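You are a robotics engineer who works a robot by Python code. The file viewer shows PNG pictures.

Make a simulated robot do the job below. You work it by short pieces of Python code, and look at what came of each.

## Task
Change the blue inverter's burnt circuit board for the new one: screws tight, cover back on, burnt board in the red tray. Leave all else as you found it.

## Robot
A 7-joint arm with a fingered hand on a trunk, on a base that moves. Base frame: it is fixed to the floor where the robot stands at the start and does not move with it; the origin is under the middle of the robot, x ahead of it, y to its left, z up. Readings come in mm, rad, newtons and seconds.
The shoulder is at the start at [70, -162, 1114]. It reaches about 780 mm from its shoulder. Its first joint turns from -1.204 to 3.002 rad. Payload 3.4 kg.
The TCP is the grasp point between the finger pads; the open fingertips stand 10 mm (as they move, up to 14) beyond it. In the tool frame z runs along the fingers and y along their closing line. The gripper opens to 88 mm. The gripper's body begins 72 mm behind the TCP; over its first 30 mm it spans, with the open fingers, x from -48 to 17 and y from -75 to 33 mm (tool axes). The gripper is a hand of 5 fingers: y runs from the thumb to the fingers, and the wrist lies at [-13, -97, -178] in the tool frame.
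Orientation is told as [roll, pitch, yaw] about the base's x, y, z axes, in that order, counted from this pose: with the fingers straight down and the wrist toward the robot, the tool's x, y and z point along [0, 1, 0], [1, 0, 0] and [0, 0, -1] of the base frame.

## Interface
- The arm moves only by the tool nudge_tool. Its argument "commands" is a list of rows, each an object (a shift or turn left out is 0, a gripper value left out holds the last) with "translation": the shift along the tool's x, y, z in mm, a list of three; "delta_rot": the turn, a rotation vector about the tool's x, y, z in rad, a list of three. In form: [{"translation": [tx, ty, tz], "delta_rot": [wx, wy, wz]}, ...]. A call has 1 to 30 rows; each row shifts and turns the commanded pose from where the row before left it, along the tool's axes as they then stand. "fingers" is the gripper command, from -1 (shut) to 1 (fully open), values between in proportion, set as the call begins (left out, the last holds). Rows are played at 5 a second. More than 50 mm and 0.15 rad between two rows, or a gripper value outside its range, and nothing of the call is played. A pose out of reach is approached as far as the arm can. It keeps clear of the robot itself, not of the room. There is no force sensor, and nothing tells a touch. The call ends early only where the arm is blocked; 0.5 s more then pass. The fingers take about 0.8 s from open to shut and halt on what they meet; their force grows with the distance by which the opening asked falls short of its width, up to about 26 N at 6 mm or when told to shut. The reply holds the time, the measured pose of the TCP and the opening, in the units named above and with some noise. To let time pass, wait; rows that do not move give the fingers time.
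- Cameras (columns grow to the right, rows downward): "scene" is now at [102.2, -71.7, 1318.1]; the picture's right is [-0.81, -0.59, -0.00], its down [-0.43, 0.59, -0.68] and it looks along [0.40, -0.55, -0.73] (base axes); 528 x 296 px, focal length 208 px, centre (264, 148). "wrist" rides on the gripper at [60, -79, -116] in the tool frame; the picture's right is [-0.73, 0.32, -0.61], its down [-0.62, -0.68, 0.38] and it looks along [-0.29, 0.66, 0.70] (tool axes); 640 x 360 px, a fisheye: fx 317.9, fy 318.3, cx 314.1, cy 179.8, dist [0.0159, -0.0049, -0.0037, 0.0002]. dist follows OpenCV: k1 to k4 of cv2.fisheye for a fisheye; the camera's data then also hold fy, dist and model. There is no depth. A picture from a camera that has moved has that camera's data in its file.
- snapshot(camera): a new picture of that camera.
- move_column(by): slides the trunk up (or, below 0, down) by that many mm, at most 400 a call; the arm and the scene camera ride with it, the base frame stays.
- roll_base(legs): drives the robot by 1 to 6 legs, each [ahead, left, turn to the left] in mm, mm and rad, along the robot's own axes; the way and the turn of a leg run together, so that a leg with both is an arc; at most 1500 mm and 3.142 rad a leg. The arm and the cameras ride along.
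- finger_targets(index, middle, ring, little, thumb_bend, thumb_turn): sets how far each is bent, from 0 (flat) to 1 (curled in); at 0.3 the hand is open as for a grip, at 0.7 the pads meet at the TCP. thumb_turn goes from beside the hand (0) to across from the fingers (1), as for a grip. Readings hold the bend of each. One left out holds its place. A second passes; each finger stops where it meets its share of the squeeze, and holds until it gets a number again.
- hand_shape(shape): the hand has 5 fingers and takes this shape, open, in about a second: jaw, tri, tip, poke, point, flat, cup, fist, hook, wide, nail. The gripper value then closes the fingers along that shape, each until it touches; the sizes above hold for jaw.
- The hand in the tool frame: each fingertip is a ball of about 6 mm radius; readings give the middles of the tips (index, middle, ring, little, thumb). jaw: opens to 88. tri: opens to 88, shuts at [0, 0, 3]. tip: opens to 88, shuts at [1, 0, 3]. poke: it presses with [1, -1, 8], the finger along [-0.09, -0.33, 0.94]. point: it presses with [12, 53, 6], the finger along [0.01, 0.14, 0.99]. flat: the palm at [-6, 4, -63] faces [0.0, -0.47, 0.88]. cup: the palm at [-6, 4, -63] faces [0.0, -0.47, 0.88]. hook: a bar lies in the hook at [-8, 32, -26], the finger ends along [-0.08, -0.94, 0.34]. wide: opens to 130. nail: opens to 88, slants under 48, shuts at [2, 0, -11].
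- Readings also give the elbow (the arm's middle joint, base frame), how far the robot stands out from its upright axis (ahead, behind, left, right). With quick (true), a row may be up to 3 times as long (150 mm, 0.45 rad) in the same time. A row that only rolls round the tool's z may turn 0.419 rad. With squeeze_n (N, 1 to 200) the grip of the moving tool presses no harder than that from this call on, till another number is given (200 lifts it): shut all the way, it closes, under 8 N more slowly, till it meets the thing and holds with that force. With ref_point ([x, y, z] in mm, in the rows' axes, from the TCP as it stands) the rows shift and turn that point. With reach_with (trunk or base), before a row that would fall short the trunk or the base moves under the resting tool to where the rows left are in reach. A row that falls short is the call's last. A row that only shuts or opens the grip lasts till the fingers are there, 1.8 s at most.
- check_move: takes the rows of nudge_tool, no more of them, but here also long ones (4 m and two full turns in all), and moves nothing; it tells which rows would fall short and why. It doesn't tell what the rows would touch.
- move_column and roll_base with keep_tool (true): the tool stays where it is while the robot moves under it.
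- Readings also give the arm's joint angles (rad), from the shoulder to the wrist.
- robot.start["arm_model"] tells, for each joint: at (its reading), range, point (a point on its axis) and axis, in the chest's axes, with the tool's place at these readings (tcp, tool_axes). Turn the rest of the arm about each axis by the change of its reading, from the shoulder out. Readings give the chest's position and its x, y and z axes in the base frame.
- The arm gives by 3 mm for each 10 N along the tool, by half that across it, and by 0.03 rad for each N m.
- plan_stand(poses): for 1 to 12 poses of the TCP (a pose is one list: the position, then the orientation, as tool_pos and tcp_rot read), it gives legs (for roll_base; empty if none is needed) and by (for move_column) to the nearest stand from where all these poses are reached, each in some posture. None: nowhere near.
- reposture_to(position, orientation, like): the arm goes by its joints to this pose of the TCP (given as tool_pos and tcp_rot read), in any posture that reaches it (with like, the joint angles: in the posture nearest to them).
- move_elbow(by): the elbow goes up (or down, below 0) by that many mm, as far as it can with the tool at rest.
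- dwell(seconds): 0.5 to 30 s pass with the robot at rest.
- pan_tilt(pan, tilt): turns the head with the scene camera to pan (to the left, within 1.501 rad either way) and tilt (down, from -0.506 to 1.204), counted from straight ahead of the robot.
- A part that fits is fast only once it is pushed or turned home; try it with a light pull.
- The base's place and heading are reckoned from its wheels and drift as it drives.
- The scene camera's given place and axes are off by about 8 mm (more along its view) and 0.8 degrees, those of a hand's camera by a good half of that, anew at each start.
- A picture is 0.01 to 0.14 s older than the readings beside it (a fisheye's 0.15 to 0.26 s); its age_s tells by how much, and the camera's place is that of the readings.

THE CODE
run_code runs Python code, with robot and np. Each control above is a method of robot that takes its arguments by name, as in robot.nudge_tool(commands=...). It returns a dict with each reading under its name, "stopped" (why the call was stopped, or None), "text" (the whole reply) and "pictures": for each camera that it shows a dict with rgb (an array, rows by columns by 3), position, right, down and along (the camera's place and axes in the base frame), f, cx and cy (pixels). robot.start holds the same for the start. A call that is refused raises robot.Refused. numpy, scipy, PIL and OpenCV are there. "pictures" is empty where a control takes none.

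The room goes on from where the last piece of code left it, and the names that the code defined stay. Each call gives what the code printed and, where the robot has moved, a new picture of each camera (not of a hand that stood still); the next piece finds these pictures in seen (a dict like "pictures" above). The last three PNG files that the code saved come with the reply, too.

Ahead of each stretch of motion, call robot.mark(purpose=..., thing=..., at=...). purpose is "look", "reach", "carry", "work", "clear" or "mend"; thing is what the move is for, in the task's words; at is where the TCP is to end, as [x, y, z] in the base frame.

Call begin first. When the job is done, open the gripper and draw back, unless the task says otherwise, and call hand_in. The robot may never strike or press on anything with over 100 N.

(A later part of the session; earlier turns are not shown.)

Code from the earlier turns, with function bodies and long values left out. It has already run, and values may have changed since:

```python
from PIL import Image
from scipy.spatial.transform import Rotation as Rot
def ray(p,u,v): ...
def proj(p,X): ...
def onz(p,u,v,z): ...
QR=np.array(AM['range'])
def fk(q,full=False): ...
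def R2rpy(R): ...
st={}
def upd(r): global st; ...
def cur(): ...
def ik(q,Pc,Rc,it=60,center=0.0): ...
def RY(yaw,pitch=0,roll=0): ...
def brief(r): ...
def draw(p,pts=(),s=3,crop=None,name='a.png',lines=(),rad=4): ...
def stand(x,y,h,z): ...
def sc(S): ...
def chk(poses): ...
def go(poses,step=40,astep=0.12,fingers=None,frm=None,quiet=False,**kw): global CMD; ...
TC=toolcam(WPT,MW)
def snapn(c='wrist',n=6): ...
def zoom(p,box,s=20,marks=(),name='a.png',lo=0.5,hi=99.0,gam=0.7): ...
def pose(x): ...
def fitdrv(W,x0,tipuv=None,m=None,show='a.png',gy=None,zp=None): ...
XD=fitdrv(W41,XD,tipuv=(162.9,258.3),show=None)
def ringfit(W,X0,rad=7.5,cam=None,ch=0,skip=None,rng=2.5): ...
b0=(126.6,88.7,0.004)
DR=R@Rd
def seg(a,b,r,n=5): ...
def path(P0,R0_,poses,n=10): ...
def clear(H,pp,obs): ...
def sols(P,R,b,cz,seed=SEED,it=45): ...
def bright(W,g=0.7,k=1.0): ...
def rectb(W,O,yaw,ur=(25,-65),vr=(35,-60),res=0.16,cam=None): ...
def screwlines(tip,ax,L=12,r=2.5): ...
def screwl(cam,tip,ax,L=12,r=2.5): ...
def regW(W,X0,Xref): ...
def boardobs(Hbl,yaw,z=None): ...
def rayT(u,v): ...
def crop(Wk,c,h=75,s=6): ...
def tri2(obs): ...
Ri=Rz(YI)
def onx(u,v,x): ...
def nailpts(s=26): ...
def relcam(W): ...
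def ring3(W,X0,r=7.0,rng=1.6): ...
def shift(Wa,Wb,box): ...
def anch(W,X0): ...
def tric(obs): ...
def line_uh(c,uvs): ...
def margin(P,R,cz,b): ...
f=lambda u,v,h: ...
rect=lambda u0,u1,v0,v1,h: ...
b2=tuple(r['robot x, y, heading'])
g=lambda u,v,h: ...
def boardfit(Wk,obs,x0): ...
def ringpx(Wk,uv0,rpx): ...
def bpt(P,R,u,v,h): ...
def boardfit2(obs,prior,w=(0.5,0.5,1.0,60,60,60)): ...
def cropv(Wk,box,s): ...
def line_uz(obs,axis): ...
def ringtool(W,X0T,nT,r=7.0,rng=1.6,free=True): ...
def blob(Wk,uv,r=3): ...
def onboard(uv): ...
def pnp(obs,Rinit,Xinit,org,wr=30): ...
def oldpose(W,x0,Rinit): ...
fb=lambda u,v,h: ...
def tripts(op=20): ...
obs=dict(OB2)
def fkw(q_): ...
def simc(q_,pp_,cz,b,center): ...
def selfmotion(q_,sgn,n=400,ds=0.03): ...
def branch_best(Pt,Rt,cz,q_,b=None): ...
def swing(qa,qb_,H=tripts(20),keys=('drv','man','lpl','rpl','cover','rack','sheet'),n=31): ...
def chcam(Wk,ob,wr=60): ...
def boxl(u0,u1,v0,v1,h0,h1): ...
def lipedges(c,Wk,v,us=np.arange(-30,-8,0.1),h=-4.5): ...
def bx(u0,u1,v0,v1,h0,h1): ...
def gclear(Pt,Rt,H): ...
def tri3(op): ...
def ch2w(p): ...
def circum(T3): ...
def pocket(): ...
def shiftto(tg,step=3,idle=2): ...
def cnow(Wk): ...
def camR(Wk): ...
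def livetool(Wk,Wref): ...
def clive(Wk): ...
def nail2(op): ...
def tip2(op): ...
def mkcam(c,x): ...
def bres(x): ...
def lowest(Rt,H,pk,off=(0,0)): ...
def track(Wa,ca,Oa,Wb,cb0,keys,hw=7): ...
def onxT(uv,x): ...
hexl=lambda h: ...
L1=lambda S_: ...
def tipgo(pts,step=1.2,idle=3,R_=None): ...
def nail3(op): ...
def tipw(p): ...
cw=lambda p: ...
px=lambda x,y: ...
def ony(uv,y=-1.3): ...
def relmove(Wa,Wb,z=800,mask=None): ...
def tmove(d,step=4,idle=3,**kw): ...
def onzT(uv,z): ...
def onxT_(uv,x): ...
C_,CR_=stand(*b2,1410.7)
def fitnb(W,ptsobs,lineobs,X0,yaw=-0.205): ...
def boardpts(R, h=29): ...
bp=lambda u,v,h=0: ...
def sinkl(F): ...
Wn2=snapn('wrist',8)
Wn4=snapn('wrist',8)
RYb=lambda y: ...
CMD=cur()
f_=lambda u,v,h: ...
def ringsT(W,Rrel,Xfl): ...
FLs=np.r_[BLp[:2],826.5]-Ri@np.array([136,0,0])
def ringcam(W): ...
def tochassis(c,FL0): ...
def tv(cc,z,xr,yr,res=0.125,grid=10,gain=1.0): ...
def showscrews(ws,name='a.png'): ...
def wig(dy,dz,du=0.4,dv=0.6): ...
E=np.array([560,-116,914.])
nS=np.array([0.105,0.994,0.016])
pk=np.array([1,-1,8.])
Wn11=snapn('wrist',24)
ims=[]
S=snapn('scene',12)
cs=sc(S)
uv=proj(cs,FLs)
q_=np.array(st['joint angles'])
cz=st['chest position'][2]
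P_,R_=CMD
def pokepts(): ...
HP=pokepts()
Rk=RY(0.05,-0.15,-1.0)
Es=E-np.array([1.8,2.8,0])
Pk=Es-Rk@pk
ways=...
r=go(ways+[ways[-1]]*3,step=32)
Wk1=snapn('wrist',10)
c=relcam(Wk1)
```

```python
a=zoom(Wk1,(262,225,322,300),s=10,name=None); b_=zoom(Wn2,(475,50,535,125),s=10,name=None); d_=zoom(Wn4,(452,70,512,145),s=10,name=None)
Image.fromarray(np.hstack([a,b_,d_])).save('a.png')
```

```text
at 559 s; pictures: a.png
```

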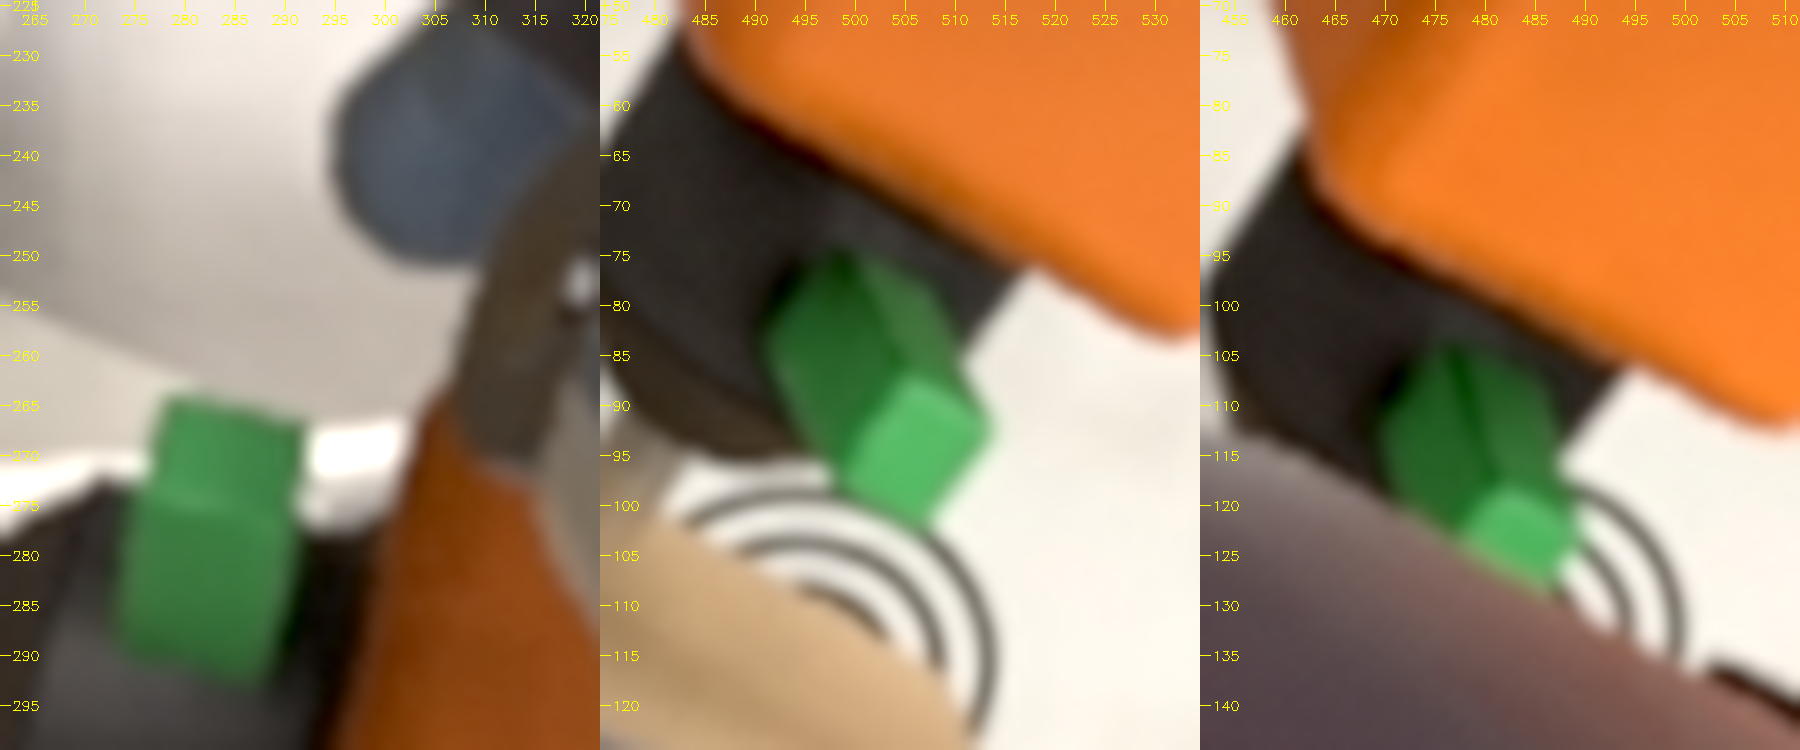

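```python
ck=relcam(Wk1); cA=relcam(Wn2); cB=relcam(Wn4)
Ee,res=tric([(ck,(284.5,270.5)),(cA,(506,94.7)),(cB,(483.3,124))]); print(Ee,res)
e1,r1=tric([(ck,(291.3,276.8)),(cA,(513.7,91.5))]); e2,r2=tric([(ck,(288,293)),(cA,(507.5,79))]); print(e1,r1,e2,r2,(e1-e2)/np.linalg.norm(e1-e2))
P,R=cur()
ft=ony((306.5,239.3),1.5); print('ball tool',ft,'world',P+R@ft, 'reading',P+R@np.array(st['fingertips'][0]))
print(tric([(ck,(220.5,281.5)),(cA,(467,114))]))
```

```text
[ 560.199 -121.822  910.455] [[1.9, 1.5], [-0.8, -0.7], [-0.8, 2.1]]
[ 557.217 -120.755  914.403] [[1.0, 0.5], [-0.7, 0.7]] [ 554.676 -137.481  914.038] [[0.6, 0.4], [-0.5, 0.5]] [0.15  0.988 0.022]
ball tool [1.471 1.5   3.518] world [563.142 -89.668 917.711] reading [562.962 -89.195 918.086]
(array([ 555.6  , -149.713,  870.548]), [[1.0, 0.8], [-0.7, 0.9]])
at 559 s; pictures: none, as the robot has not moved
```

```python
o,d=ray(ck,284.5,270.5); d=d/np.linalg.norm(d); Er=o+d*((Ee-o)@d); print(Er)
nS2=np.array([0.13,0.991,0.01])
robot.mark(purpose='work', thing="driver's direction slide", at=(Er-nS2*10-CMD[1]@pk).round().tolist())
ballw=P+R@np.array([1.4,1.45,3.2]); P_,R_=CMD
d0=Er+nS2*6-ballw; print(d0)
ps=[(P_+d0+nS2*6,R_,8),(P_+d0,R_,3),(P_+d0-nS2*8,R_,1.5)]
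r=go(ps+[ps[-1]]*3)
Wk2=snapn('wrist',10); print(st['fingertips'])
a=zoom(Wk1,(205,205,345,345),s=6,name=None); b_=zoom(Wk2,(215,180,355,320),s=6,name=None); Image.fromarray(np.hstack([a,b_])).save('a.png')
```

```text
[ 560.659 -121.496  909.25 ]
[ -1.608 -26.107  -8.623]
stop None t 562.0 pos [558.7, -121.2, 910.2] rot [-1.0, -0.143, 0.049] w 0.0 q [-0.527, 0.372, -0.075, 1.859, -1.04, -1.018, 0.602] elb [207.1, -51.4, 1100.3]
[[2.3, -0.7, 2.0], [-8.0, -1.9, -40.3], [-20.5, -5.3, -45.7], [-30.2, -6.4, -52.1], [5.2, -3.8, -33.7]]
at 562 s; pictures: scene, wrist, a.png
```

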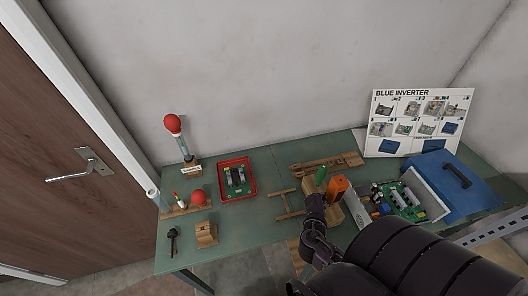

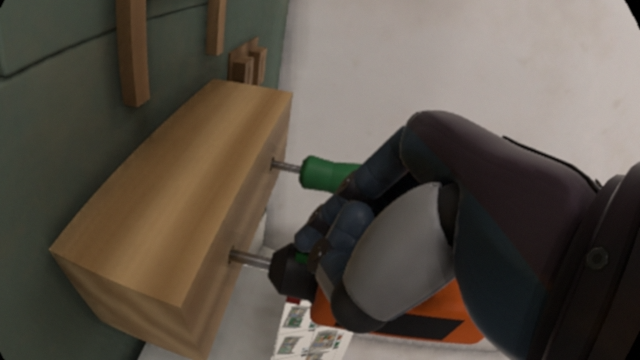

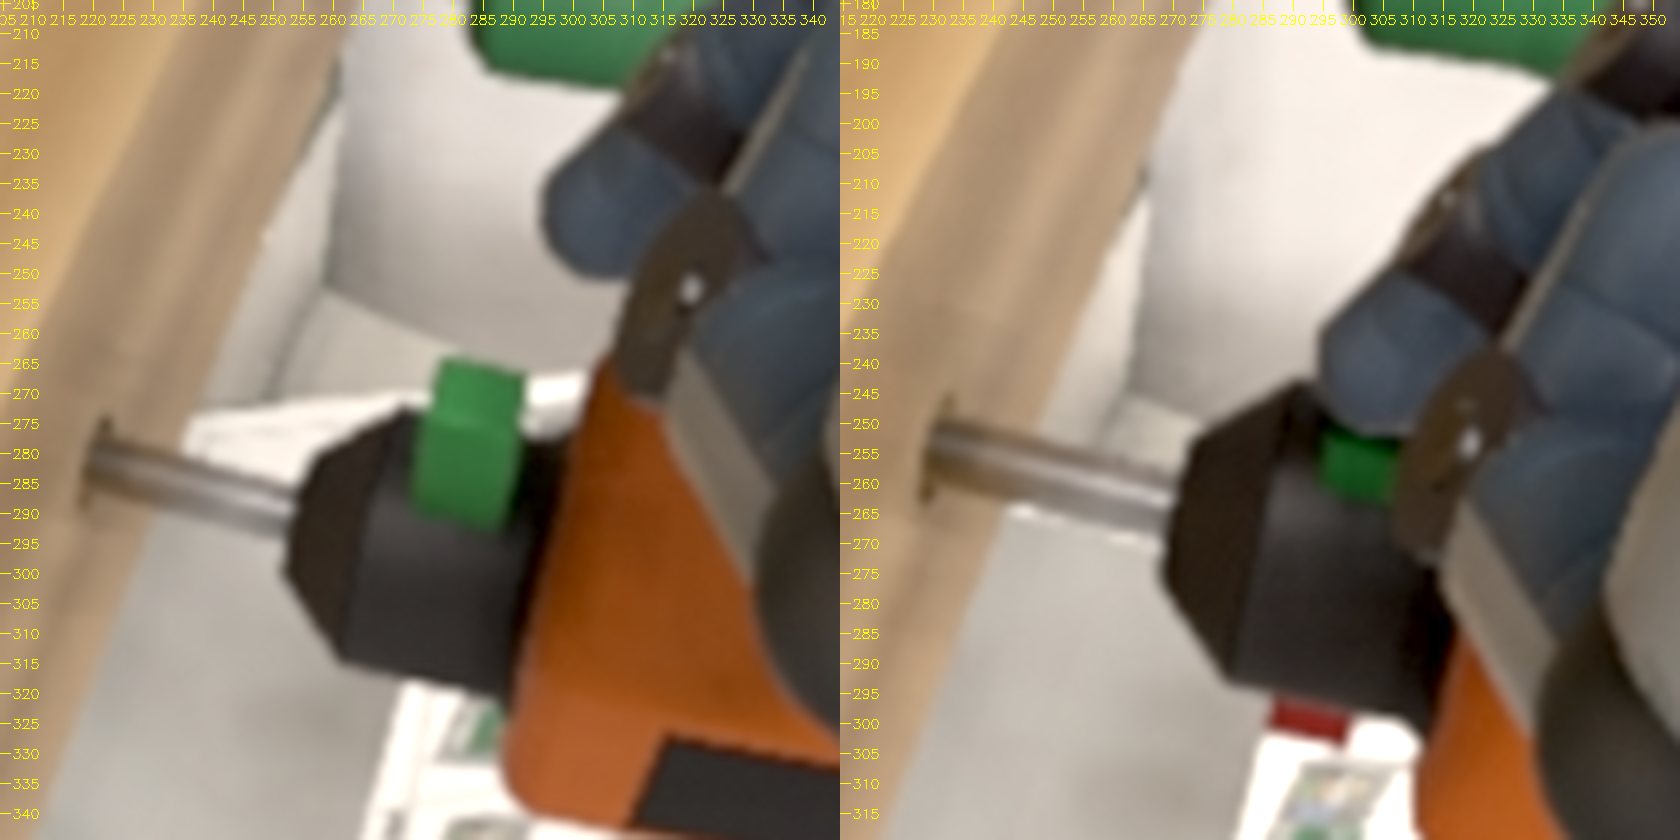

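```python
P_,R_=CMD
P1=P_-nS2*2.5
r=go([(P1,R_,1.2),(P1,R_),(P1,R_),(P1,R_)])
Wk3=snapn('wrist',10); print(st['fingertips'])
a=zoom(Wk2,(215,215,335,320),s=7,name=None); b_=zoom(Wk3,(215,215,335,320),s=7,name=None); Image.fromarray(np.hstack([a,b_])).save('a.png')
```

```text
stop None t 563.7 pos [558.3, -124.1, 911.0] rot [-0.998, -0.143, 0.049] w 0.0 q [-0.532, 0.375, -0.07, 1.862, -1.035, -1.014, 0.604] elb [207.3, -52.5, 1099.5]
[[1.6, 0.0, 1.3], [-8.0, -1.9, -40.3], [-20.5, -5.3, -45.7], [-30.2, -6.4, -52.1], [5.2, -3.8, -33.7]]
at 564 s; pictures: scene, wrist, a.png
```

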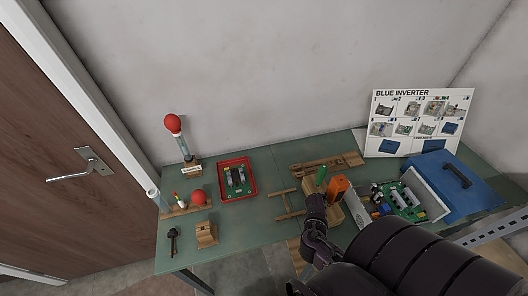

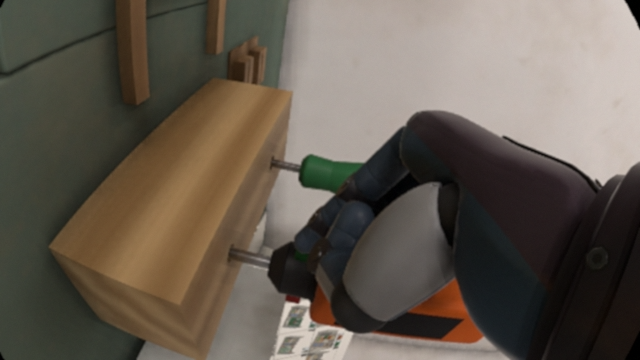

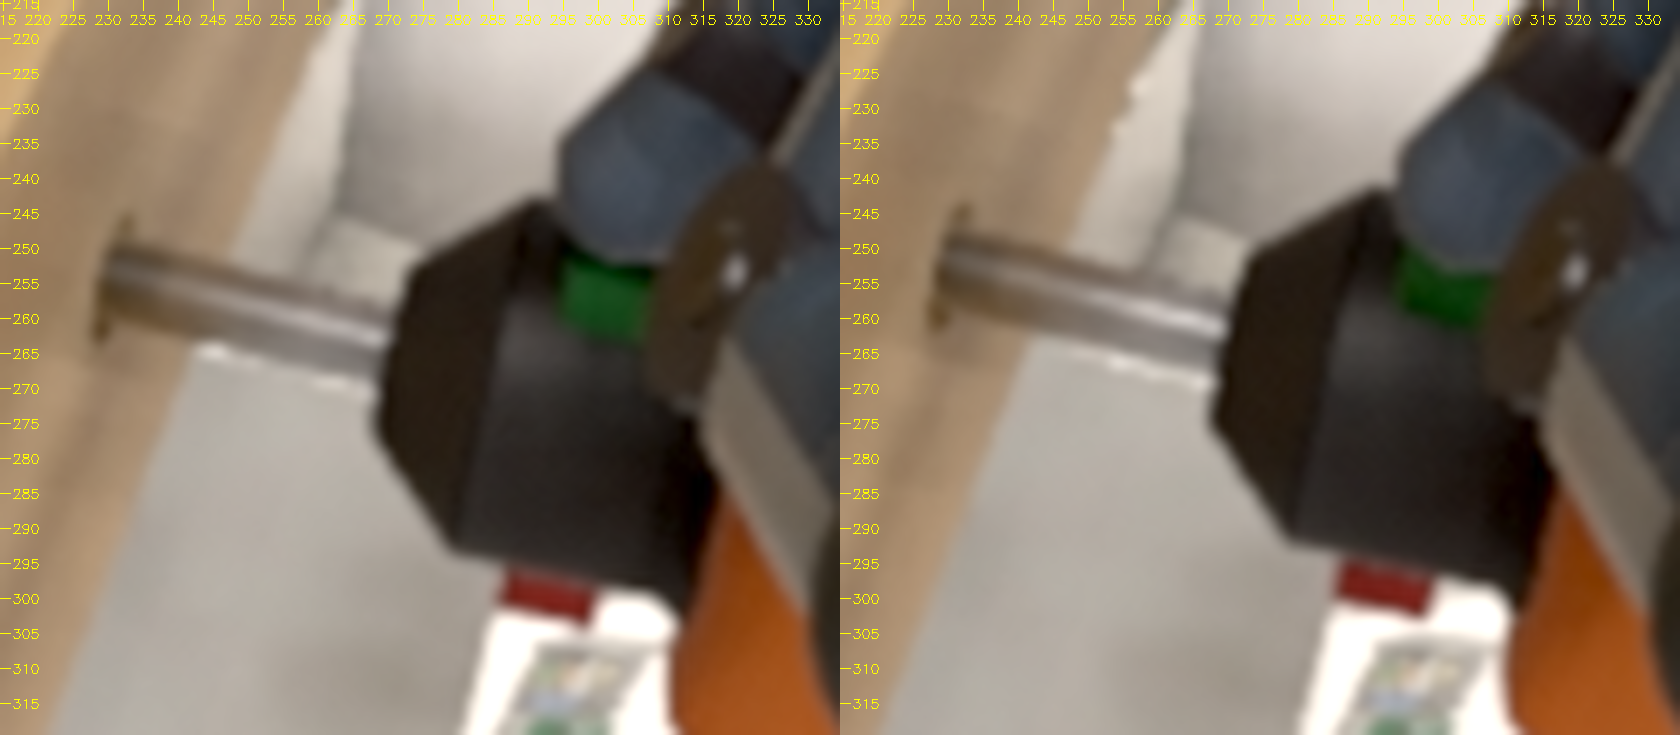

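```python
Rd=RY(-0.09,0,-0.17)
keys={'hover':((556,-144,1085),Rd),'pick':((556,-144,987),Rd),'lift':((556,-144,1110),Rd),'FL':((419,-378,1007),Rd),'BL':((553,-404,1007),Rd),'BR':((537,-484,1007),Rd),'BRup':((537,-484,1105),Rd),'covpick':((458,-633,912),RY(-1.72)),'covup':((470,-560,1040),RY(-1.3)),'covfit':((486,-366,926),RY(-0.19))}
for nm,b in (('b0',b0),('b2',b2)):
  for cz in (1300,1360):
    print(nm,cz)
    for k,(p,R) in keys.items():
        a=margin(np.array(p,float),R,cz,b); print('   ',k,None if a is None else (round(a[0],2),a[1].round(1).tolist()))
```

```text
b0 1300
    hover (np.float64(0.15), [-0.8, 2.3, 0.4, 2.4, 0.8, -1.0, 1.8])
    pick (np.float64(0.2), [1.6, 1.1, -2.2, 2.2, 0.5, -1.2, 1.6])
    lift (np.float64(0.14), [-0.7, 2.3, 0.4, 2.4, 0.9, -1.0, 1.7])
    FL (np.float64(0.39), [-0.3, 2.1, -0.9, 2.1, -0.7, -0.5, 2.6])
    BL (np.float64(0.81), [-0.3, 1.7, -0.2, 1.7, 1.0, -0.5, 0.6])
    BR (np.float64(0.96), [0.6, 1.6, -1.0, 1.4, 1.5, -0.5, -0.1])
    BRup (np.float64(0.77), [0.4, 1.8, -0.7, 1.5, 1.7, -0.6, -0.1])
    covpick (np.float64(0.17), [1.0, 1.0, -2.3, 0.2, 2.1, -0.7, 1.1])
    covup (np.float64(0.67), [-0.3, 1.9, -0.5, 1.4, 1.2, -0.6, 1.6])
    covfit (np.float64(0.7), [-0.4, 1.7, -0.5, 1.8, 0.1, -0.3, 1.7])
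b0 1360
    hover (np.float64(0.2), [1.9, 1.0, -2.3, 2.3, 0.6, -1.2, 1.6])
    pick (np.float64(0.27), [1.5, 1.0, -2.3, 2.1, 0.3, -1.1, 1.7])
    lift (np.float64(0.17), [-0.9, 2.3, 0.4, 2.3, 0.6, -1.0, 1.8])
    FL (np.float64(0.5), [-0.3, 1.9, -0.9, 2.0, -0.5, -0.5, 2.3])
    BL (np.float64(0.92), [0.3, 1.5, -0.9, 1.6, 0.9, -0.5, 0.6])
    BR (np.float64(1.07), [0.6, 1.5, -1.2, 1.3, 1.6, -0.3, -0.1])
    BRup (np.float64(0.89), [0.4, 1.7, -0.9, 1.5, 1.6, -0.5, -0.1])
    covpick None
    covup (np.float64(0.59), [-0.2, 1.6, -0.4, 1.3, 1.0, -0.8, 1.5])
    covfit (np.float64(0.87), [-0.3, 1.4, -0.5, 1.6, 0.4, -0.3, 1.2])
b2 1300
    hover (np.float64(0.05), [0.4, 2.2, -1.1, 2.5, 0.4, -0.6, 1.5])
    pick (np.float64(0.18), [-0.6, 2.2, -0.7, 2.3, -0.4, -0.8, 2.6])
    lift (np.float64(0.04), [0.5, 2.3, -1.1, 2.5, 0.6, -0.5, 1.4])
    FL (np.float64(0.45), [0.6, 2.1, -1.9, 1.6, -2.1, -0.5, -2.5])
    BL (np.float64(0.66), [-0.1, 1.9, -1.2, 1.3, -2.2, -0.4, -2.2])
    BR (np.float64(0.35), [-0.8, 1.6, -0.7, 0.6, -2.5, -0.8, -1.7])
    BRup (np.float64(0.51), [-0.3, 1.9, -1.3, 0.8, -2.4, -0.9, -1.7])
    covpick None
    covup (np.float64(0.46), [1.2, 1.7, -2.1, 0.5, 2.3, -0.6, 0.2])
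    covfit (np.float64(0.69), [0.5, 1.8, -1.9, 1.3, -2.0, -0.5, -2.3])
b2 1360
    hover (np.float64(0.12), [-0.3, 2.2, -0.9, 2.4, -0.3, -0.7, 2.4])
    pick (np.float64(0.32), [-0.8, 0.7, 0.5, 2.2, 0.5, -1.0, 0.4])
    lift (np.float64(0.08), [0.0, 2.2, -1.0, 2.4, -0.1, -0.6, 2.1])
    FL (np.float64(0.36), [0.9, 2.0, -2.2, 1.5, -2.1, -0.4, -2.6])
    BL (np.float64(0.74), [-0.3, 1.7, -1.1, 1.2, -2.1, -0.4, -2.3])
    BR None
    BRup (np.float64(0.53), [-0.6, 1.8, -1.1, 0.7, -2.2, -0.9, -1.8])
    covpick None
    covup None
    covfit (np.float64(0.62), [-0.5, 1.6, -1.0, 1.1, -1.9, -0.6, -2.4])
at 564 s; pictures: none, as the robot has not moved
```

```python
def simseq(q,steps):
    out=[];me=0
    for P_,R_,b,cz in steps:
        C,CR=stand(*b,cz); q,ep,er=ik(q,CR.T@(P_-C),CR.T@R_,it=25); out.append(q); me=max(me,ep,er*100)
    return out,me
def mg(q): return round(min((q-QR[:,0]).min(),(QR[:,1]-q).min()),2)
q_=np.array(st['joint angles']); P_,R_=CMD; cz=st['chest position'][2]
for bt,czt in (((126.6,88.7,0.004),1360),((80,90,0.0),1360),((60,110,0.0),1360),((100,130,0.0),1360),((126.6,88.7,0.004),1420)):
    pre=[(P_+nS2*30+[0,0,5],R_),((540,-60,990),RY(-0.05,-0.1,-0.7)),((545,-100,1075),RY(-0.09,-0.05,-0.4))]
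    steps=[(p,R,b2,cz) for p,R in path(P_,R_,pre,5)]
    ph,Rh=steps[-1][:2]
    steps+=[(ph,Rh,tuple(np.array(b2)*(1-t)+np.array(bt)*t),cz+(czt-cz)*t) for t in np.linspace(0,1,11)[1:]]
    seq=[keys[k] for k in ('hover','pick','lift')]+[((520,-300,1110),Rd),((419,-378,1040),Rd),keys['FL'],((419,-378,1075),Rd),((553,-404,1075),Rd),keys['BL'],keys['BR'],keys['BRup']]
    steps+=[(p,R,bt,czt) for p,R in path(ph,Rh,seq,5)]
    qs,me=simseq(q_,steps); print(bt,czt,'err',round(me,1))
    for i,nm in ((14,'up'),(24,'moved'),(29,'hover'),(34,'pick'),(39,'lift'),(44,'mid'),(54,'FL'),(69,'BL'),(74,'BR')): print('   ',nm,qs[i].round(2),mg(qs[i]))
```

```text
(126.6, 88.7, 0.004) 1360 err 44.3
    up [-1.11  1.21  0.52  2.5   0.17 -1.3   1.04] 0.02
    moved [-1.12  2.55  0.51  2.37  0.65 -1.33  1.99] 0.02
    hover [-1.02  2.33  0.4   2.31  0.54 -1.03  1.92] 0.13
    pick [-1.12  2.47  0.19  2.19  0.28 -0.85  2.23] 0.04
    lift [-0.83  2.54  0.18  2.34  0.53 -0.87  2.14] 0.02
    mid [-0.44  2.22 -0.39  2.19  0.24 -0.5   1.91] 0.32
    FL [ 0.04  1.84 -1.13  2.01 -0.34 -0.43  2.  ] 0.5
    BL [-0.99  1.96 -0.01  1.6   0.02 -0.23  1.92] 0.16
    BR [-1.09  1.84  0.1   1.29 -0.06  0.06  1.87] 0.07
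(80, 90, 0.0) 1360 err 44.4
    up [-1.11  1.21  0.52  2.5   0.17 -1.3   1.04] 0.02
    moved [-1.15  2.56  0.57  2.2   0.69 -1.24  1.87] 0.0
    hover [-1.07  2.38  0.48  2.12  0.65 -0.93  1.81] 0.08
    pick [-1.15  2.49  0.26  2.04  0.36 -0.76  2.15] 0.0
    lift [-0.89  2.57  0.26  2.15  0.66 -0.77  2.  ] 0.0
    mid [-0.59  2.23 -0.19  2.03  0.45 -0.45  1.76] 0.33
    FL [-0.2   1.78 -0.76  1.92 -0.01 -0.4   1.71] 0.59
    BL [-1.11  2.06  0.11  1.47  0.27 -0.16  1.76] 0.04
    BR [-1.12  1.94  0.12  1.27  2.66 -0.05 -0.75] 0.03
(60, 110, 0.0) 1360 err 46.4
    up [-1.11  1.21  0.52  2.5   0.17 -1.3   1.04] 0.02
    moved [-1.11  2.55  0.51  2.13  0.69 -1.14  1.83] 0.02
    hover [-1.06  2.38  0.44  2.03  0.68 -0.83  1.75] 0.1
    pick [-1.14  2.49  0.25  1.96  0.41 -0.67  2.09] 0.01
    lift [-0.89  2.56  0.22  2.05  0.67 -0.67  1.95] 0.0
    mid [-0.65  2.26 -0.17  1.91  0.5  -0.35  1.73] 0.31
    FL [-0.34  1.76 -0.57  1.8   0.12 -0.31  1.59] 0.71
    BL [-1.14  2.16  0.03  1.37 -0.49 -0.09  2.63] 0.01
    BR [-1.14  1.98  0.14  1.21  2.57 -0.07 -0.62] 0.01
(100, 130, 0.0) 1360 err 44.7
    up [-1.11  1.21  0.52  2.5   0.17 -1.3   1.04] 0.02
    moved [-1.15  2.54  0.46  2.24  0.6  -1.26  1.95] 0.0
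    hover [-0.97  2.26  0.34  2.17  0.57 -0.87  1.78] 0.18
    pick [-1.14  2.45  0.17  2.04  0.26 -0.74  2.2 ] 0.01
    lift [-0.8   2.53  0.08  2.2   0.49 -0.69  2.09] 0.04
    mid [-0.5   2.23 -0.37  1.99  0.25 -0.33  1.9 ] 0.34
    FL [ 0.03  1.79 -1.03  1.81 -0.21 -0.25  1.87] 0.7
    BL [-1.1   2.05 -0.02  1.38 -0.87 -0.1   2.92] 0.06
    BR [-1.12  1.87  0.16  1.21  2.39 -0.09 -0.54] 0.03
(126.6, 88.7, 0.004) 1420 err 193.2
    up [-1.11  1.21  0.52  2.5   0.17 -1.3   1.04] 0.02
    moved [-1.11  1.46  0.42  2.51  0.08 -1.3   1.28] 0.0
    hover [-1.11  2.51  0.22  2.22  0.33 -0.93  2.24] 0.04
    pick [-1.11  2.51  0.12  2.14  0.26 -0.74  2.28] 0.04
    lift [-1.08  2.54  0.23  2.25  0.37 -0.95  2.24] 0.03
    mid [-0.73  2.15 -0.25  2.11  0.03 -0.59  2.08] 0.4
    FL [-0.44  1.68 -0.72  1.86 -0.48 -0.48  2.1 ] 0.65
    BL [-1.13  1.97  0.03  1.59 -0.21 -0.28  2.17] 0.03
    BR [-1.13  1.78  0.12  1.38 -0.41 -0.06  2.17] 0.03
at 564 s; pictures: none, as the robot has not moved
```

```python
def seqfor(yc):
    Rc_=RY(yc,0,-0.17)
    return [keys['pick'],keys['lift'],((520,-300,1110),RY((yc-0.09)/2,0,-0.17)),((419,-378,1045),Rc_),((419,-378,1003),Rc_),((419,-378,1075),Rc_),((553,-404,1075),Rc_),((553,-404,1003),Rc_),((553,-404,1030),Rc_),((537,-484,1030),Rc_),((537,-484,1003),Rc_),((537,-484,1075),Rc_),((540,-320,1110),RY((yc-0.09)/2,0,-0.17)),keys['lift'],keys['pick'],keys['hover']]
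out=[]
for bt in ((126.6,88.7,0.004),(90,100,0.0)):
  for czt in (1300,1360):
    Q,W_,m=sols(np.array(keys['hover'][0],float),Rd,bt,czt); k=(Q[:,5]<0)&(m>0.03); Q=Q[k]; m=m[k]
    sel=[]
    for i in np.argsort(-m):
        if all(np.linalg.norm(Q[i]-s)>0.45 for s in sel): sel.append(Q[i])
    for qq in sel[:8]:
      for yc in (-0.09,):
        steps=[(p,R,bt,czt) for p,R in path(np.array(keys['hover'][0],float),Rd,seqfor(yc),3)]
        qs,me=simseq(qq,steps); ms=[mg(q) for q in qs]
        out.append((min(ms),round(np.mean(ms),2),round(me,1),bt,czt,yc,qq.round(2).tolist(),qs[14].round(1).tolist(),qs[32].round(1).tolist()))
for o in sorted(out,key=lambda o:-(o[0]+o[1]))[:12]: print(o)
```

```text
(np.float64(0.15), np.float64(0.45), np.float64(0.0), (90, 100, 0.0), 1360, -0.09, [1.53, 1.11, -1.91, 2.16, 0.65, -1.23, 1.35], [1.6, 1.8, -2.3, 1.9, 0.5, -0.5, 0.9], [1.3, 1.3, -2.0, 1.1, 2.0, -0.3, -0.4])
(np.float64(0.03), np.float64(0.55), np.float64(0.0), (90, 100, 0.0), 1360, -0.09, [1.23, 1.13, -1.54, 2.16, 0.62, -1.33, 1.22], [1.2, 1.7, -1.9, 1.9, 0.4, -0.4, 1.1], [1.0, 1.4, -1.5, 1.1, 1.8, -0.4, -0.3])
(np.float64(0.07), np.float64(0.39), np.float64(0.0), (90, 100, 0.0), 1300, -0.09, [1.71, 1.14, -1.89, 2.21, 0.83, -1.31, 1.26], [1.8, 1.9, -2.1, 2.0, 0.9, -0.7, 0.4], [1.6, 1.5, -2.1, 1.2, 1.7, -0.5, -0.2])
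(np.float64(0.04), np.float64(0.39), np.float64(0.0), (126.6, 88.7, 0.004), 1360, -0.09, [1.52, 1.14, -1.93, 2.31, 0.59, -1.32, 1.44], [1.7, 1.9, -2.3, 2.0, 0.5, -0.5, 0.8], [1.3, 1.5, -2.0, 1.3, 1.7, -0.2, -0.1])
(np.float64(0.01), np.float64(0.32), np.float64(0.0), (126.6, 88.7, 0.004), 1300, -0.09, [-0.98, 2.11, 0.68, 2.37, 0.8, -1.19, 1.56], [0.5, 2.0, -1.4, 2.1, 0.2, -0.4, 1.5], [-0.7, 2.0, -0.3, 1.4, 0.6, 0.1, 1.4])
(np.float64(0.04), np.float64(0.27), np.float64(0.0), (126.6, 88.7, 0.004), 1300, -0.09, [1.84, 1.16, -2.05, 2.37, 0.8, -1.35, 1.4], [2.0, 2.1, -2.2, 2.1, 0.9, -0.8, 0.2], [1.9, 1.6, -2.3, 1.4, 1.5, -0.5, -0.1])
(np.float64(0.01), np.float64(0.29), np.float64(0.0), (126.6, 88.7, 0.004), 1300, -0.09, [-0.79, 2.3, 0.39, 2.37, 0.76, -1.01, 1.76], [0.4, 2.0, -1.3, 2.1, 0.0, -0.4, 1.6], [-0.7, 2.0, -0.3, 1.4, 0.4, 0.1, 1.5])
(np.float64(0.01), np.float64(0.29), np.float64(0.0), (126.6, 88.7, 0.004), 1300, -0.09, [-0.7, 2.53, 0.18, 2.37, 0.66, -0.83, 2.02], [0.4, 2.0, -1.3, 2.1, 0.1, -0.4, 1.6], [-0.7, 2.0, -0.3, 1.4, 0.4, 0.1, 1.5])
(np.float64(0.02), np.float64(0.26), np.float64(0.0), (90, 100, 0.0), 1300, -0.09, [-0.86, 2.27, 0.48, 2.21, 0.84, -0.96, 1.61], [0.2, 1.9, -1.1, 2.0, 0.3, -0.3, 1.4], [-1.0, 2.1, -0.2, 1.2, 0.7, 0.2, 1.4])
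(np.float64(0.0), np.float64(0.28), np.float64(0.0), (90, 100, 0.0), 1300, -0.09, [-1.11, 2.09, 0.85, 2.21, 0.85, -1.16, 1.4], [0.3, 1.9, -1.1, 2.0, 0.4, -0.3, 1.3], [-1.0, 2.1, -0.3, 1.2, 0.9, 0.3, 1.2])
(np.float64(0.0), np.float64(0.25), np.float64(66.9), (126.6, 88.7, 0.004), 1360, -0.09, [-1.03, 2.31, 0.42, 2.31, 0.55, -1.04, 1.9], [0.1, 1.8, -1.1, 2.0, -0.3, -0.4, 2.0], [-1.1, 1.8, 0.1, 1.3, 0.0, 0.1, 1.8])
(np.float64(0.0), np.float64(0.24), np.float64(63.1), (90, 100, 0.0), 1360, -0.09, [-1.01, 2.41, 0.36, 2.16, 0.6, -0.88, 1.9], [0.0, 1.8, -1.0, 1.9, -0.0, -0.4, 1.7], [-1.1, 1.9, 0.2, 1.3, 2.1, -0.0, -0.2])
at 564 s; pictures: none, as the robot has not moved
```

```python
for bt in ((126.6,88.7,0.004),(100,90,0),(80,90,0),(80,60,0),(60,70,0)):
    best_=None
    for czt in (1360,1410):
        Q,W_,m=sols(np.array(keys['hover'][0],float),Rd,bt,czt); k=(Q[:,5]<0)&(m>0.03)&(Q[:,0]>1.0)&(Q[:,2]<-1.2); Q=Q[k]; m=m[k]; sel=[]
        for i in np.argsort(-m):
            if all(np.linalg.norm(Q[i]-s)>0.25 for s in sel): sel.append(Q[i])
        for qq in sel[:4]:
            steps=[(p,R,bt,czt) for p,R in path(np.array(keys['hover'][0],float),Rd,seqfor(-0.09)[:12],3)]
            qs,me=simseq(qq,steps); ms=min(mg(q) for q in qs)
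            if me<1 and (best_ is None or ms>best_[0]): best_=(ms,czt,qq.round(2).tolist())
    print(bt,best_)
    for czt in (1180,1240,1300):
        print('    ',czt,[None if a is None else (round(a[0],2),a[1].round(1).tolist()) for a in [margin(np.array(keys[k][0],float),keys[k][1],czt,bt) for k in ('covpick','covup','covfit')]])
```

```text
(126.6, 88.7, 0.004) (np.float64(0.12), 1360, [1.72, 1.1, -2.17, 2.31, 0.59, -1.26, 1.53])
     1180 [(np.float64(0.39), [1.6, 1.4, -2.1, 0.9, 1.2, -1.0, 1.4]), (np.float64(0.52), [0.0, 2.0, -0.6, 1.5, 1.5, -0.8, 1.3]), (np.float64(0.5), [0.1, 2.0, -0.9, 2.0, 0.8, -0.3, 1.2])]
     1240 [(np.float64(0.55), [1.3, 1.3, -2.0, 0.7, 1.4, -0.9, 1.5]), (np.float64(0.59), [-0.1, 2.0, -0.6, 1.5, 1.4, -0.7, 1.4]), (np.float64(0.58), [-0.1, 1.9, -0.8, 1.9, 0.2, -0.3, 1.7])]
     1300 [(np.float64(0.17), [1.0, 1.0, -2.3, 0.2, 2.1, -0.7, 1.1]), (np.float64(0.67), [-0.3, 1.9, -0.5, 1.4, 1.2, -0.6, 1.6]), (np.float64(0.7), [-0.4, 1.7, -0.5, 1.8, 0.1, -0.3, 1.7])]
(100, 90, 0) (np.float64(0.15), 1360, [1.64, 1.07, -2.04, 2.2, 0.63, -1.24, 1.44])
     1180 [(np.float64(0.42), [1.6, 1.3, -2.1, 0.7, 1.3, -1.0, 1.4]), (np.float64(0.52), [-0.1, 2.0, -0.4, 1.4, 1.5, -0.9, 1.3]), (np.float64(0.57), [-0.1, 2.0, -0.7, 1.9, 0.9, -0.3, 1.2])]
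     1240 [(np.float64(0.41), [1.2, 1.1, -2.0, 0.4, 1.5, -0.9, 1.3]), (np.float64(0.61), [-0.3, 2.0, -0.4, 1.4, 1.4, -0.8, 1.4]), (np.float64(0.65), [-0.2, 1.8, -0.5, 1.9, 0.6, -0.3, 1.4])]
     1300 [None, (np.float64(0.62), [-0.5, 1.9, -0.2, 1.3, 1.3, -0.7, 1.5]), (np.float64(0.78), [-0.3, 1.5, -0.4, 1.7, 0.7, -0.4, 1.0])]
(80, 90, 0) (np.float64(0.17), 1360, [1.63, 1.04, -2.03, 2.12, 0.67, -1.2, 1.41])
     1180 [(np.float64(0.43), [1.5, 1.2, -2.1, 0.5, 1.4, -1.0, 1.3]), (np.float64(0.48), [-0.3, 2.0, -0.2, 1.3, 1.5, -0.9, 1.2]), (np.float64(0.63), [-0.1, 1.9, -0.5, 1.9, 1.1, -0.3, 1.0])]
     1240 [None, (np.float64(0.53), [-0.5, 2.0, -0.3, 1.3, 1.5, -0.7, 1.4]), (np.float64(0.71), [-0.4, 1.8, -0.3, 1.8, 0.8, -0.3, 1.2])]
     1300 [None, (np.float64(0.43), [-0.7, 1.9, -0.0, 1.2, 1.3, -0.7, 1.5]), (np.float64(0.83), [-0.3, 1.3, -0.1, 1.7, 0.9, -0.6, 0.6])]
(80, 60, 0) (np.float64(0.08), 1360, [1.53, 0.97, -1.9, 2.14, 0.66, -1.31, 1.43])
     1180 [(np.float64(0.31), [1.7, 1.3, -2.3, 0.9, 1.3, -1.0, 1.5]), (np.float64(0.48), [-0.2, 2.0, -0.3, 1.4, 1.4, -0.9, 1.4]), (np.float64(0.53), [-0.2, 1.9, -0.5, 2.0, 0.8, -0.4, 1.2])]
     1240 [(np.float64(0.48), [1.3, 1.2, -2.0, 0.7, 1.3, -0.9, 1.5]), (np.float64(0.58), [-0.4, 2.0, -0.3, 1.4, 1.3, -0.8, 1.5]), (np.float64(0.61), [-0.5, 1.8, -0.3, 1.9, 0.6, -0.4, 1.4])]
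     1300 [None, (np.float64(0.53), [-0.6, 1.9, -0.1, 1.4, 1.2, -0.7, 1.7]), (np.float64(0.73), [-0.3, 1.3, -0.2, 1.8, 0.7, -0.6, 0.8])]
(60, 70, 0) (np.float64(0.15), 1410, [1.31, 0.94, -1.77, 1.97, 0.55, -1.22, 1.37])
     1180 [(np.float64(0.4), [1.5, 1.2, -2.1, 0.6, 1.4, -1.0, 1.4]), (np.float64(0.48), [-0.4, 2.0, -0.1, 1.3, 1.5, -0.9, 1.3]), (np.float64(0.62), [-0.3, 1.9, -0.3, 1.9, 1.0, -0.4, 1.1])]
     1240 [None, (np.float64(0.49), [-0.6, 2.1, -0.2, 1.3, 1.5, -0.7, 1.5]), (np.float64(0.7), [-0.3, 1.5, -0.1, 1.8, 0.9, -0.7, 0.7])]
     1300 [None, (np.float64(0.38), [1.8, 1.4, -2.1, 1.3, 1.0, -1.0, 1.4]), (np.float64(0.82), [0.0, 1.4, -0.5, 1.7, 0.8, -0.6, 0.8])]
at 564 s; pictures: none, as the robot has not moved
```

```python
robot.mark(purpose='clear', thing="driver's direction slide", at=[650,20,1010])
P_,R_=CMD
r=go([(P_+nS2*22,R_,12)]+[(P_+nS2*22,R_)]*2,quiet=True)
Wk4=snapn('wrist',6)
r=go([(P_+nS2*70+[15,0,25],RY(0.05,-0.1,-0.8),25),((660,35,1030),RY(0.06,0,-0.25))],step=35)
zoom(Wk4,(205,205,345,345),s=6,name='a.png')
b3=(100,90,0.0)
Ch,CRh=stand(*b3,0); Cc2,CRc2=stand(*st['robot x, y, heading'],0)
Prel=CRh.T@(np.array([552,-143,1088.])-Ch); Pw=Cc2+CRc2@Prel; Rw=CRc2@CRh.T@Rd; print(Pw,R2rpy(Rw),st['robot x, y, heading'])
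```

```text
stop None t 567.5 pos [646.2, 17.6, 1010.9] rot [-0.364, -0.018, 0.049] w 0.0 q [-0.042, -0.192, 0.311, 2.265, -0.267, -1.414, -0.473] elb [319.2, 128.6, 1056.9]
!! None ["out of reach, approached as far as the arm can: row 8 (row 8: the arm would meet the robot's body; short by 31.0 mm and 0.105 rad)"]
[ 702.044   62.962 1088.   ] [-0.17  0.    0.06] [220.3, 225.8, 0.15]
at 568 s; pictures: scene, wrist, a.png
```

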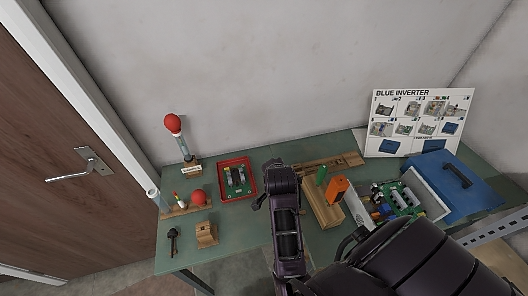

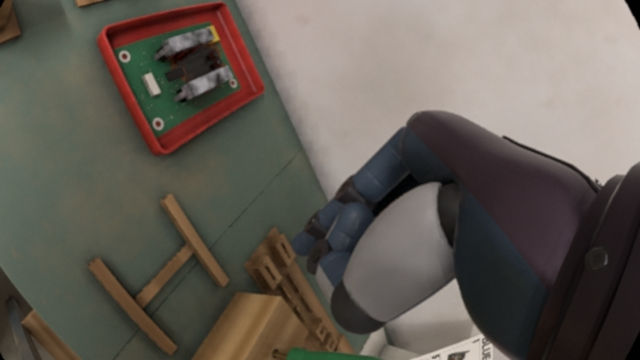

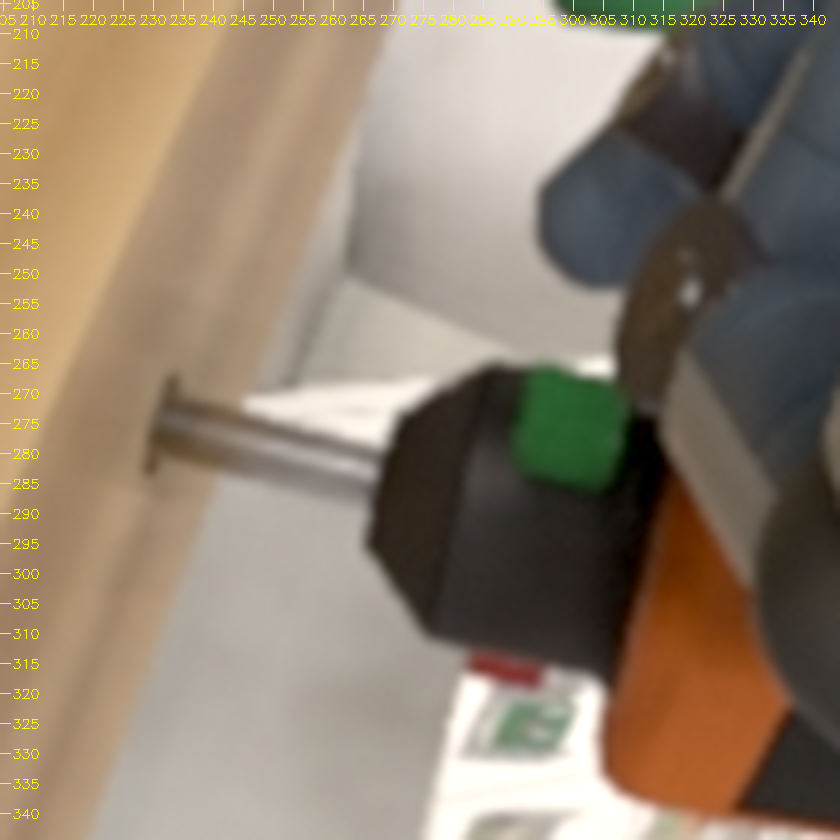

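```python
robot.mark(purpose='reach', thing='power driver', at=[556,-144,987])
try:
    r=upd(robot.reposture_to(position=Pw.round(1).tolist(),orientation=[-0.17,0,0.06],like=[1.64,1.07,-2.04,2.2,0.63,-1.24,1.44])); brief(r); CMD=cur()
except robot.Refused as e: print(e)
```

```text
stop None t 571.6 pos [702.5, 63.5, 1087.2] rot [-0.166, 0.0, 0.065] w 0.0 q [1.529, 1.073, -1.922, 2.213, 0.623, -1.286, 1.412] elb [519.0, -156.3, 1349.3]
at 572 s; pictures: scene, wrist
```

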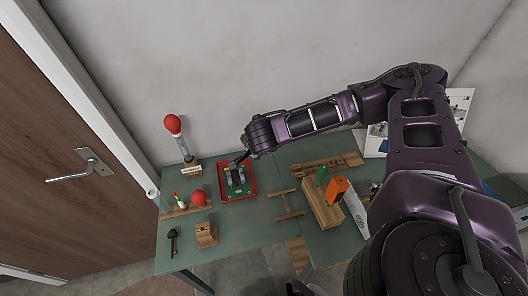

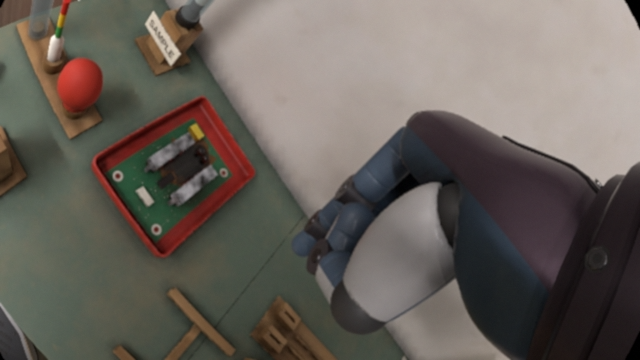

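```python
r=upd(robot.hand_shape(shape='tri'))
r=upd(robot.nudge_tool(commands=[{'translation':[0,0,0]}],fingers=0.55,squeeze_n=200))
r=upd(robot.finger_targets(ring=0.36,little=0.36))
r=upd(robot.roll_base(legs=[[-130.1,-126.4,-0.15]])); brief(r); print(r['robot x, y, heading'],r['chest position'],r['fingertips'],r['bend']); CMD=cur()
robot.dwell(seconds=0.5)
Wd1=snapn('wrist',8)
Image.fromarray(bright(Wd1,0.6)['rgb']).resize((1600,900),Image.LANCZOS).save('a.png')
```

```text
stop None t 577.0 pos [555.3, -135.6, 1087.7] rot [-0.166, 0.002, -0.08] w 66.3 q [1.527, 1.075, -1.922, 2.215, 0.621, -1.286, 1.414] elb [341.0, -327.2, 1351.4]
[101.0, 90.5, 0.004] [100.3, 89.0, 1366.7] [[7.2, 40.2, 2.6], [-7.4, 40.1, 3.7], [-22.8, 43.9, 1.0], [-33.4, 28.1, -11.5], [-0.2, -41.3, 1.9]] [0.39, 0.39, 0.36, 0.53, 0.39, 0.98]
at 577 s; pictures: scene, wrist, a.png
```

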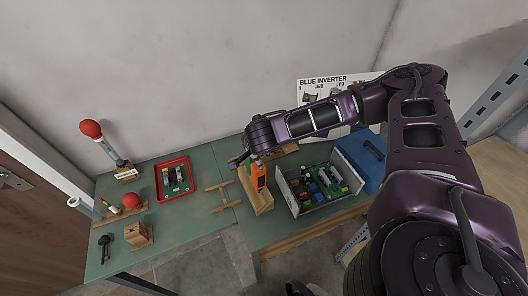

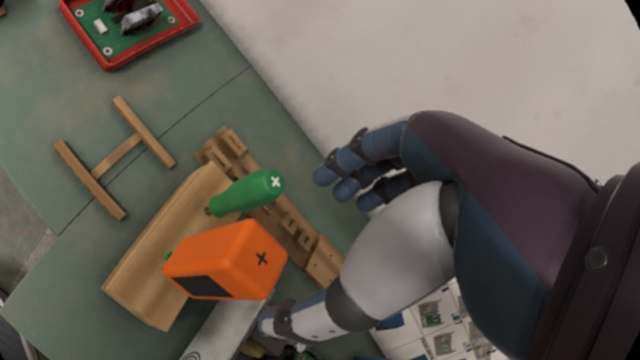

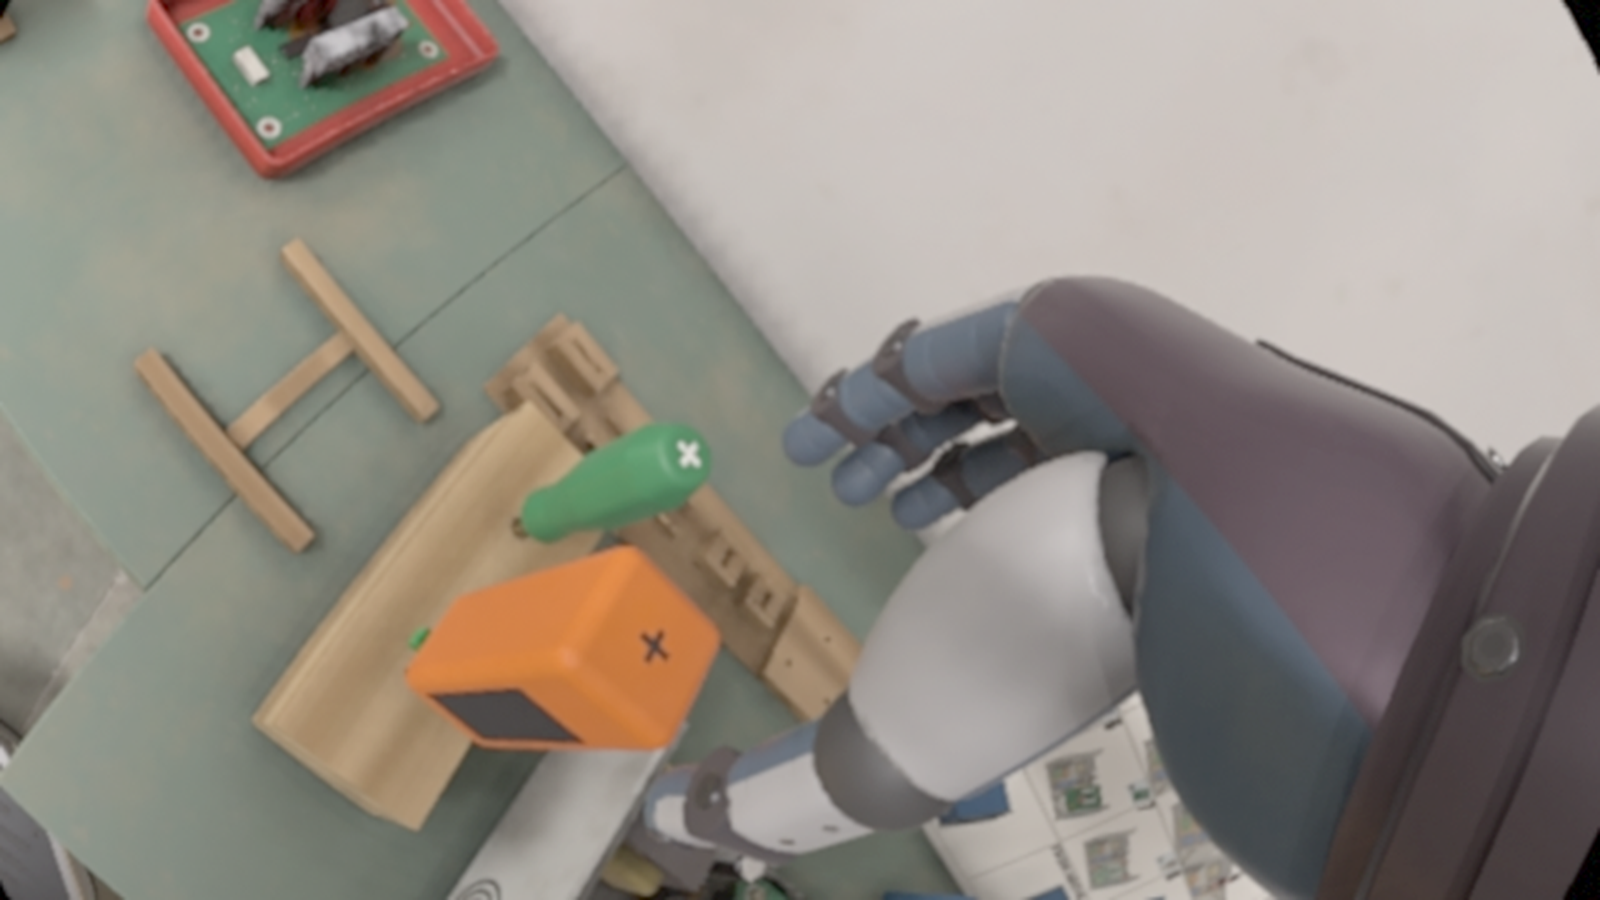

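```python
P,R=cur(); c=relcam(Wd1); top=onz(c,261.3,258.3,1029); print(top)
p0=np.array([top[0],top[1],989.]); x0=np.r_[R.T@(p0-P),Rot.from_matrix(R.T@DR).as_rotvec()]
xd=fitdrv(Wd1,x0,show='a.png'); p,Rdv=pose(xd); print(P+R@p,R@Rdv, P+R@(p+Rdv@[0,0,-40]), proj(TC,p+Rdv@[0,0,-40]))
print('old grip: axis point in tool',XD[:3],'rot',XD[3:])
```

```text
[ 560.606 -148.817 1029.   ]
p [ 5.722  4.639 97.491] axis [ 0.185 -0.021  0.982] twist -2.6 tip [ 39.092   0.935 274.331] [146.643 272.775] n 301 rms 0.26
[ 558.895 -146.388  990.595] [[ 0.13   0.991 -0.021]
 [ 0.991 -0.13   0.022]
 [ 0.019 -0.024 -1.   ]] [ 559.729 -147.278 1030.577] [260.546 258.012]
old grip: axis point in tool [-0.456 -0.636 -1.996] rot [-0.012  0.23  -0.08 ]
at 577 s; pictures: a.png
```

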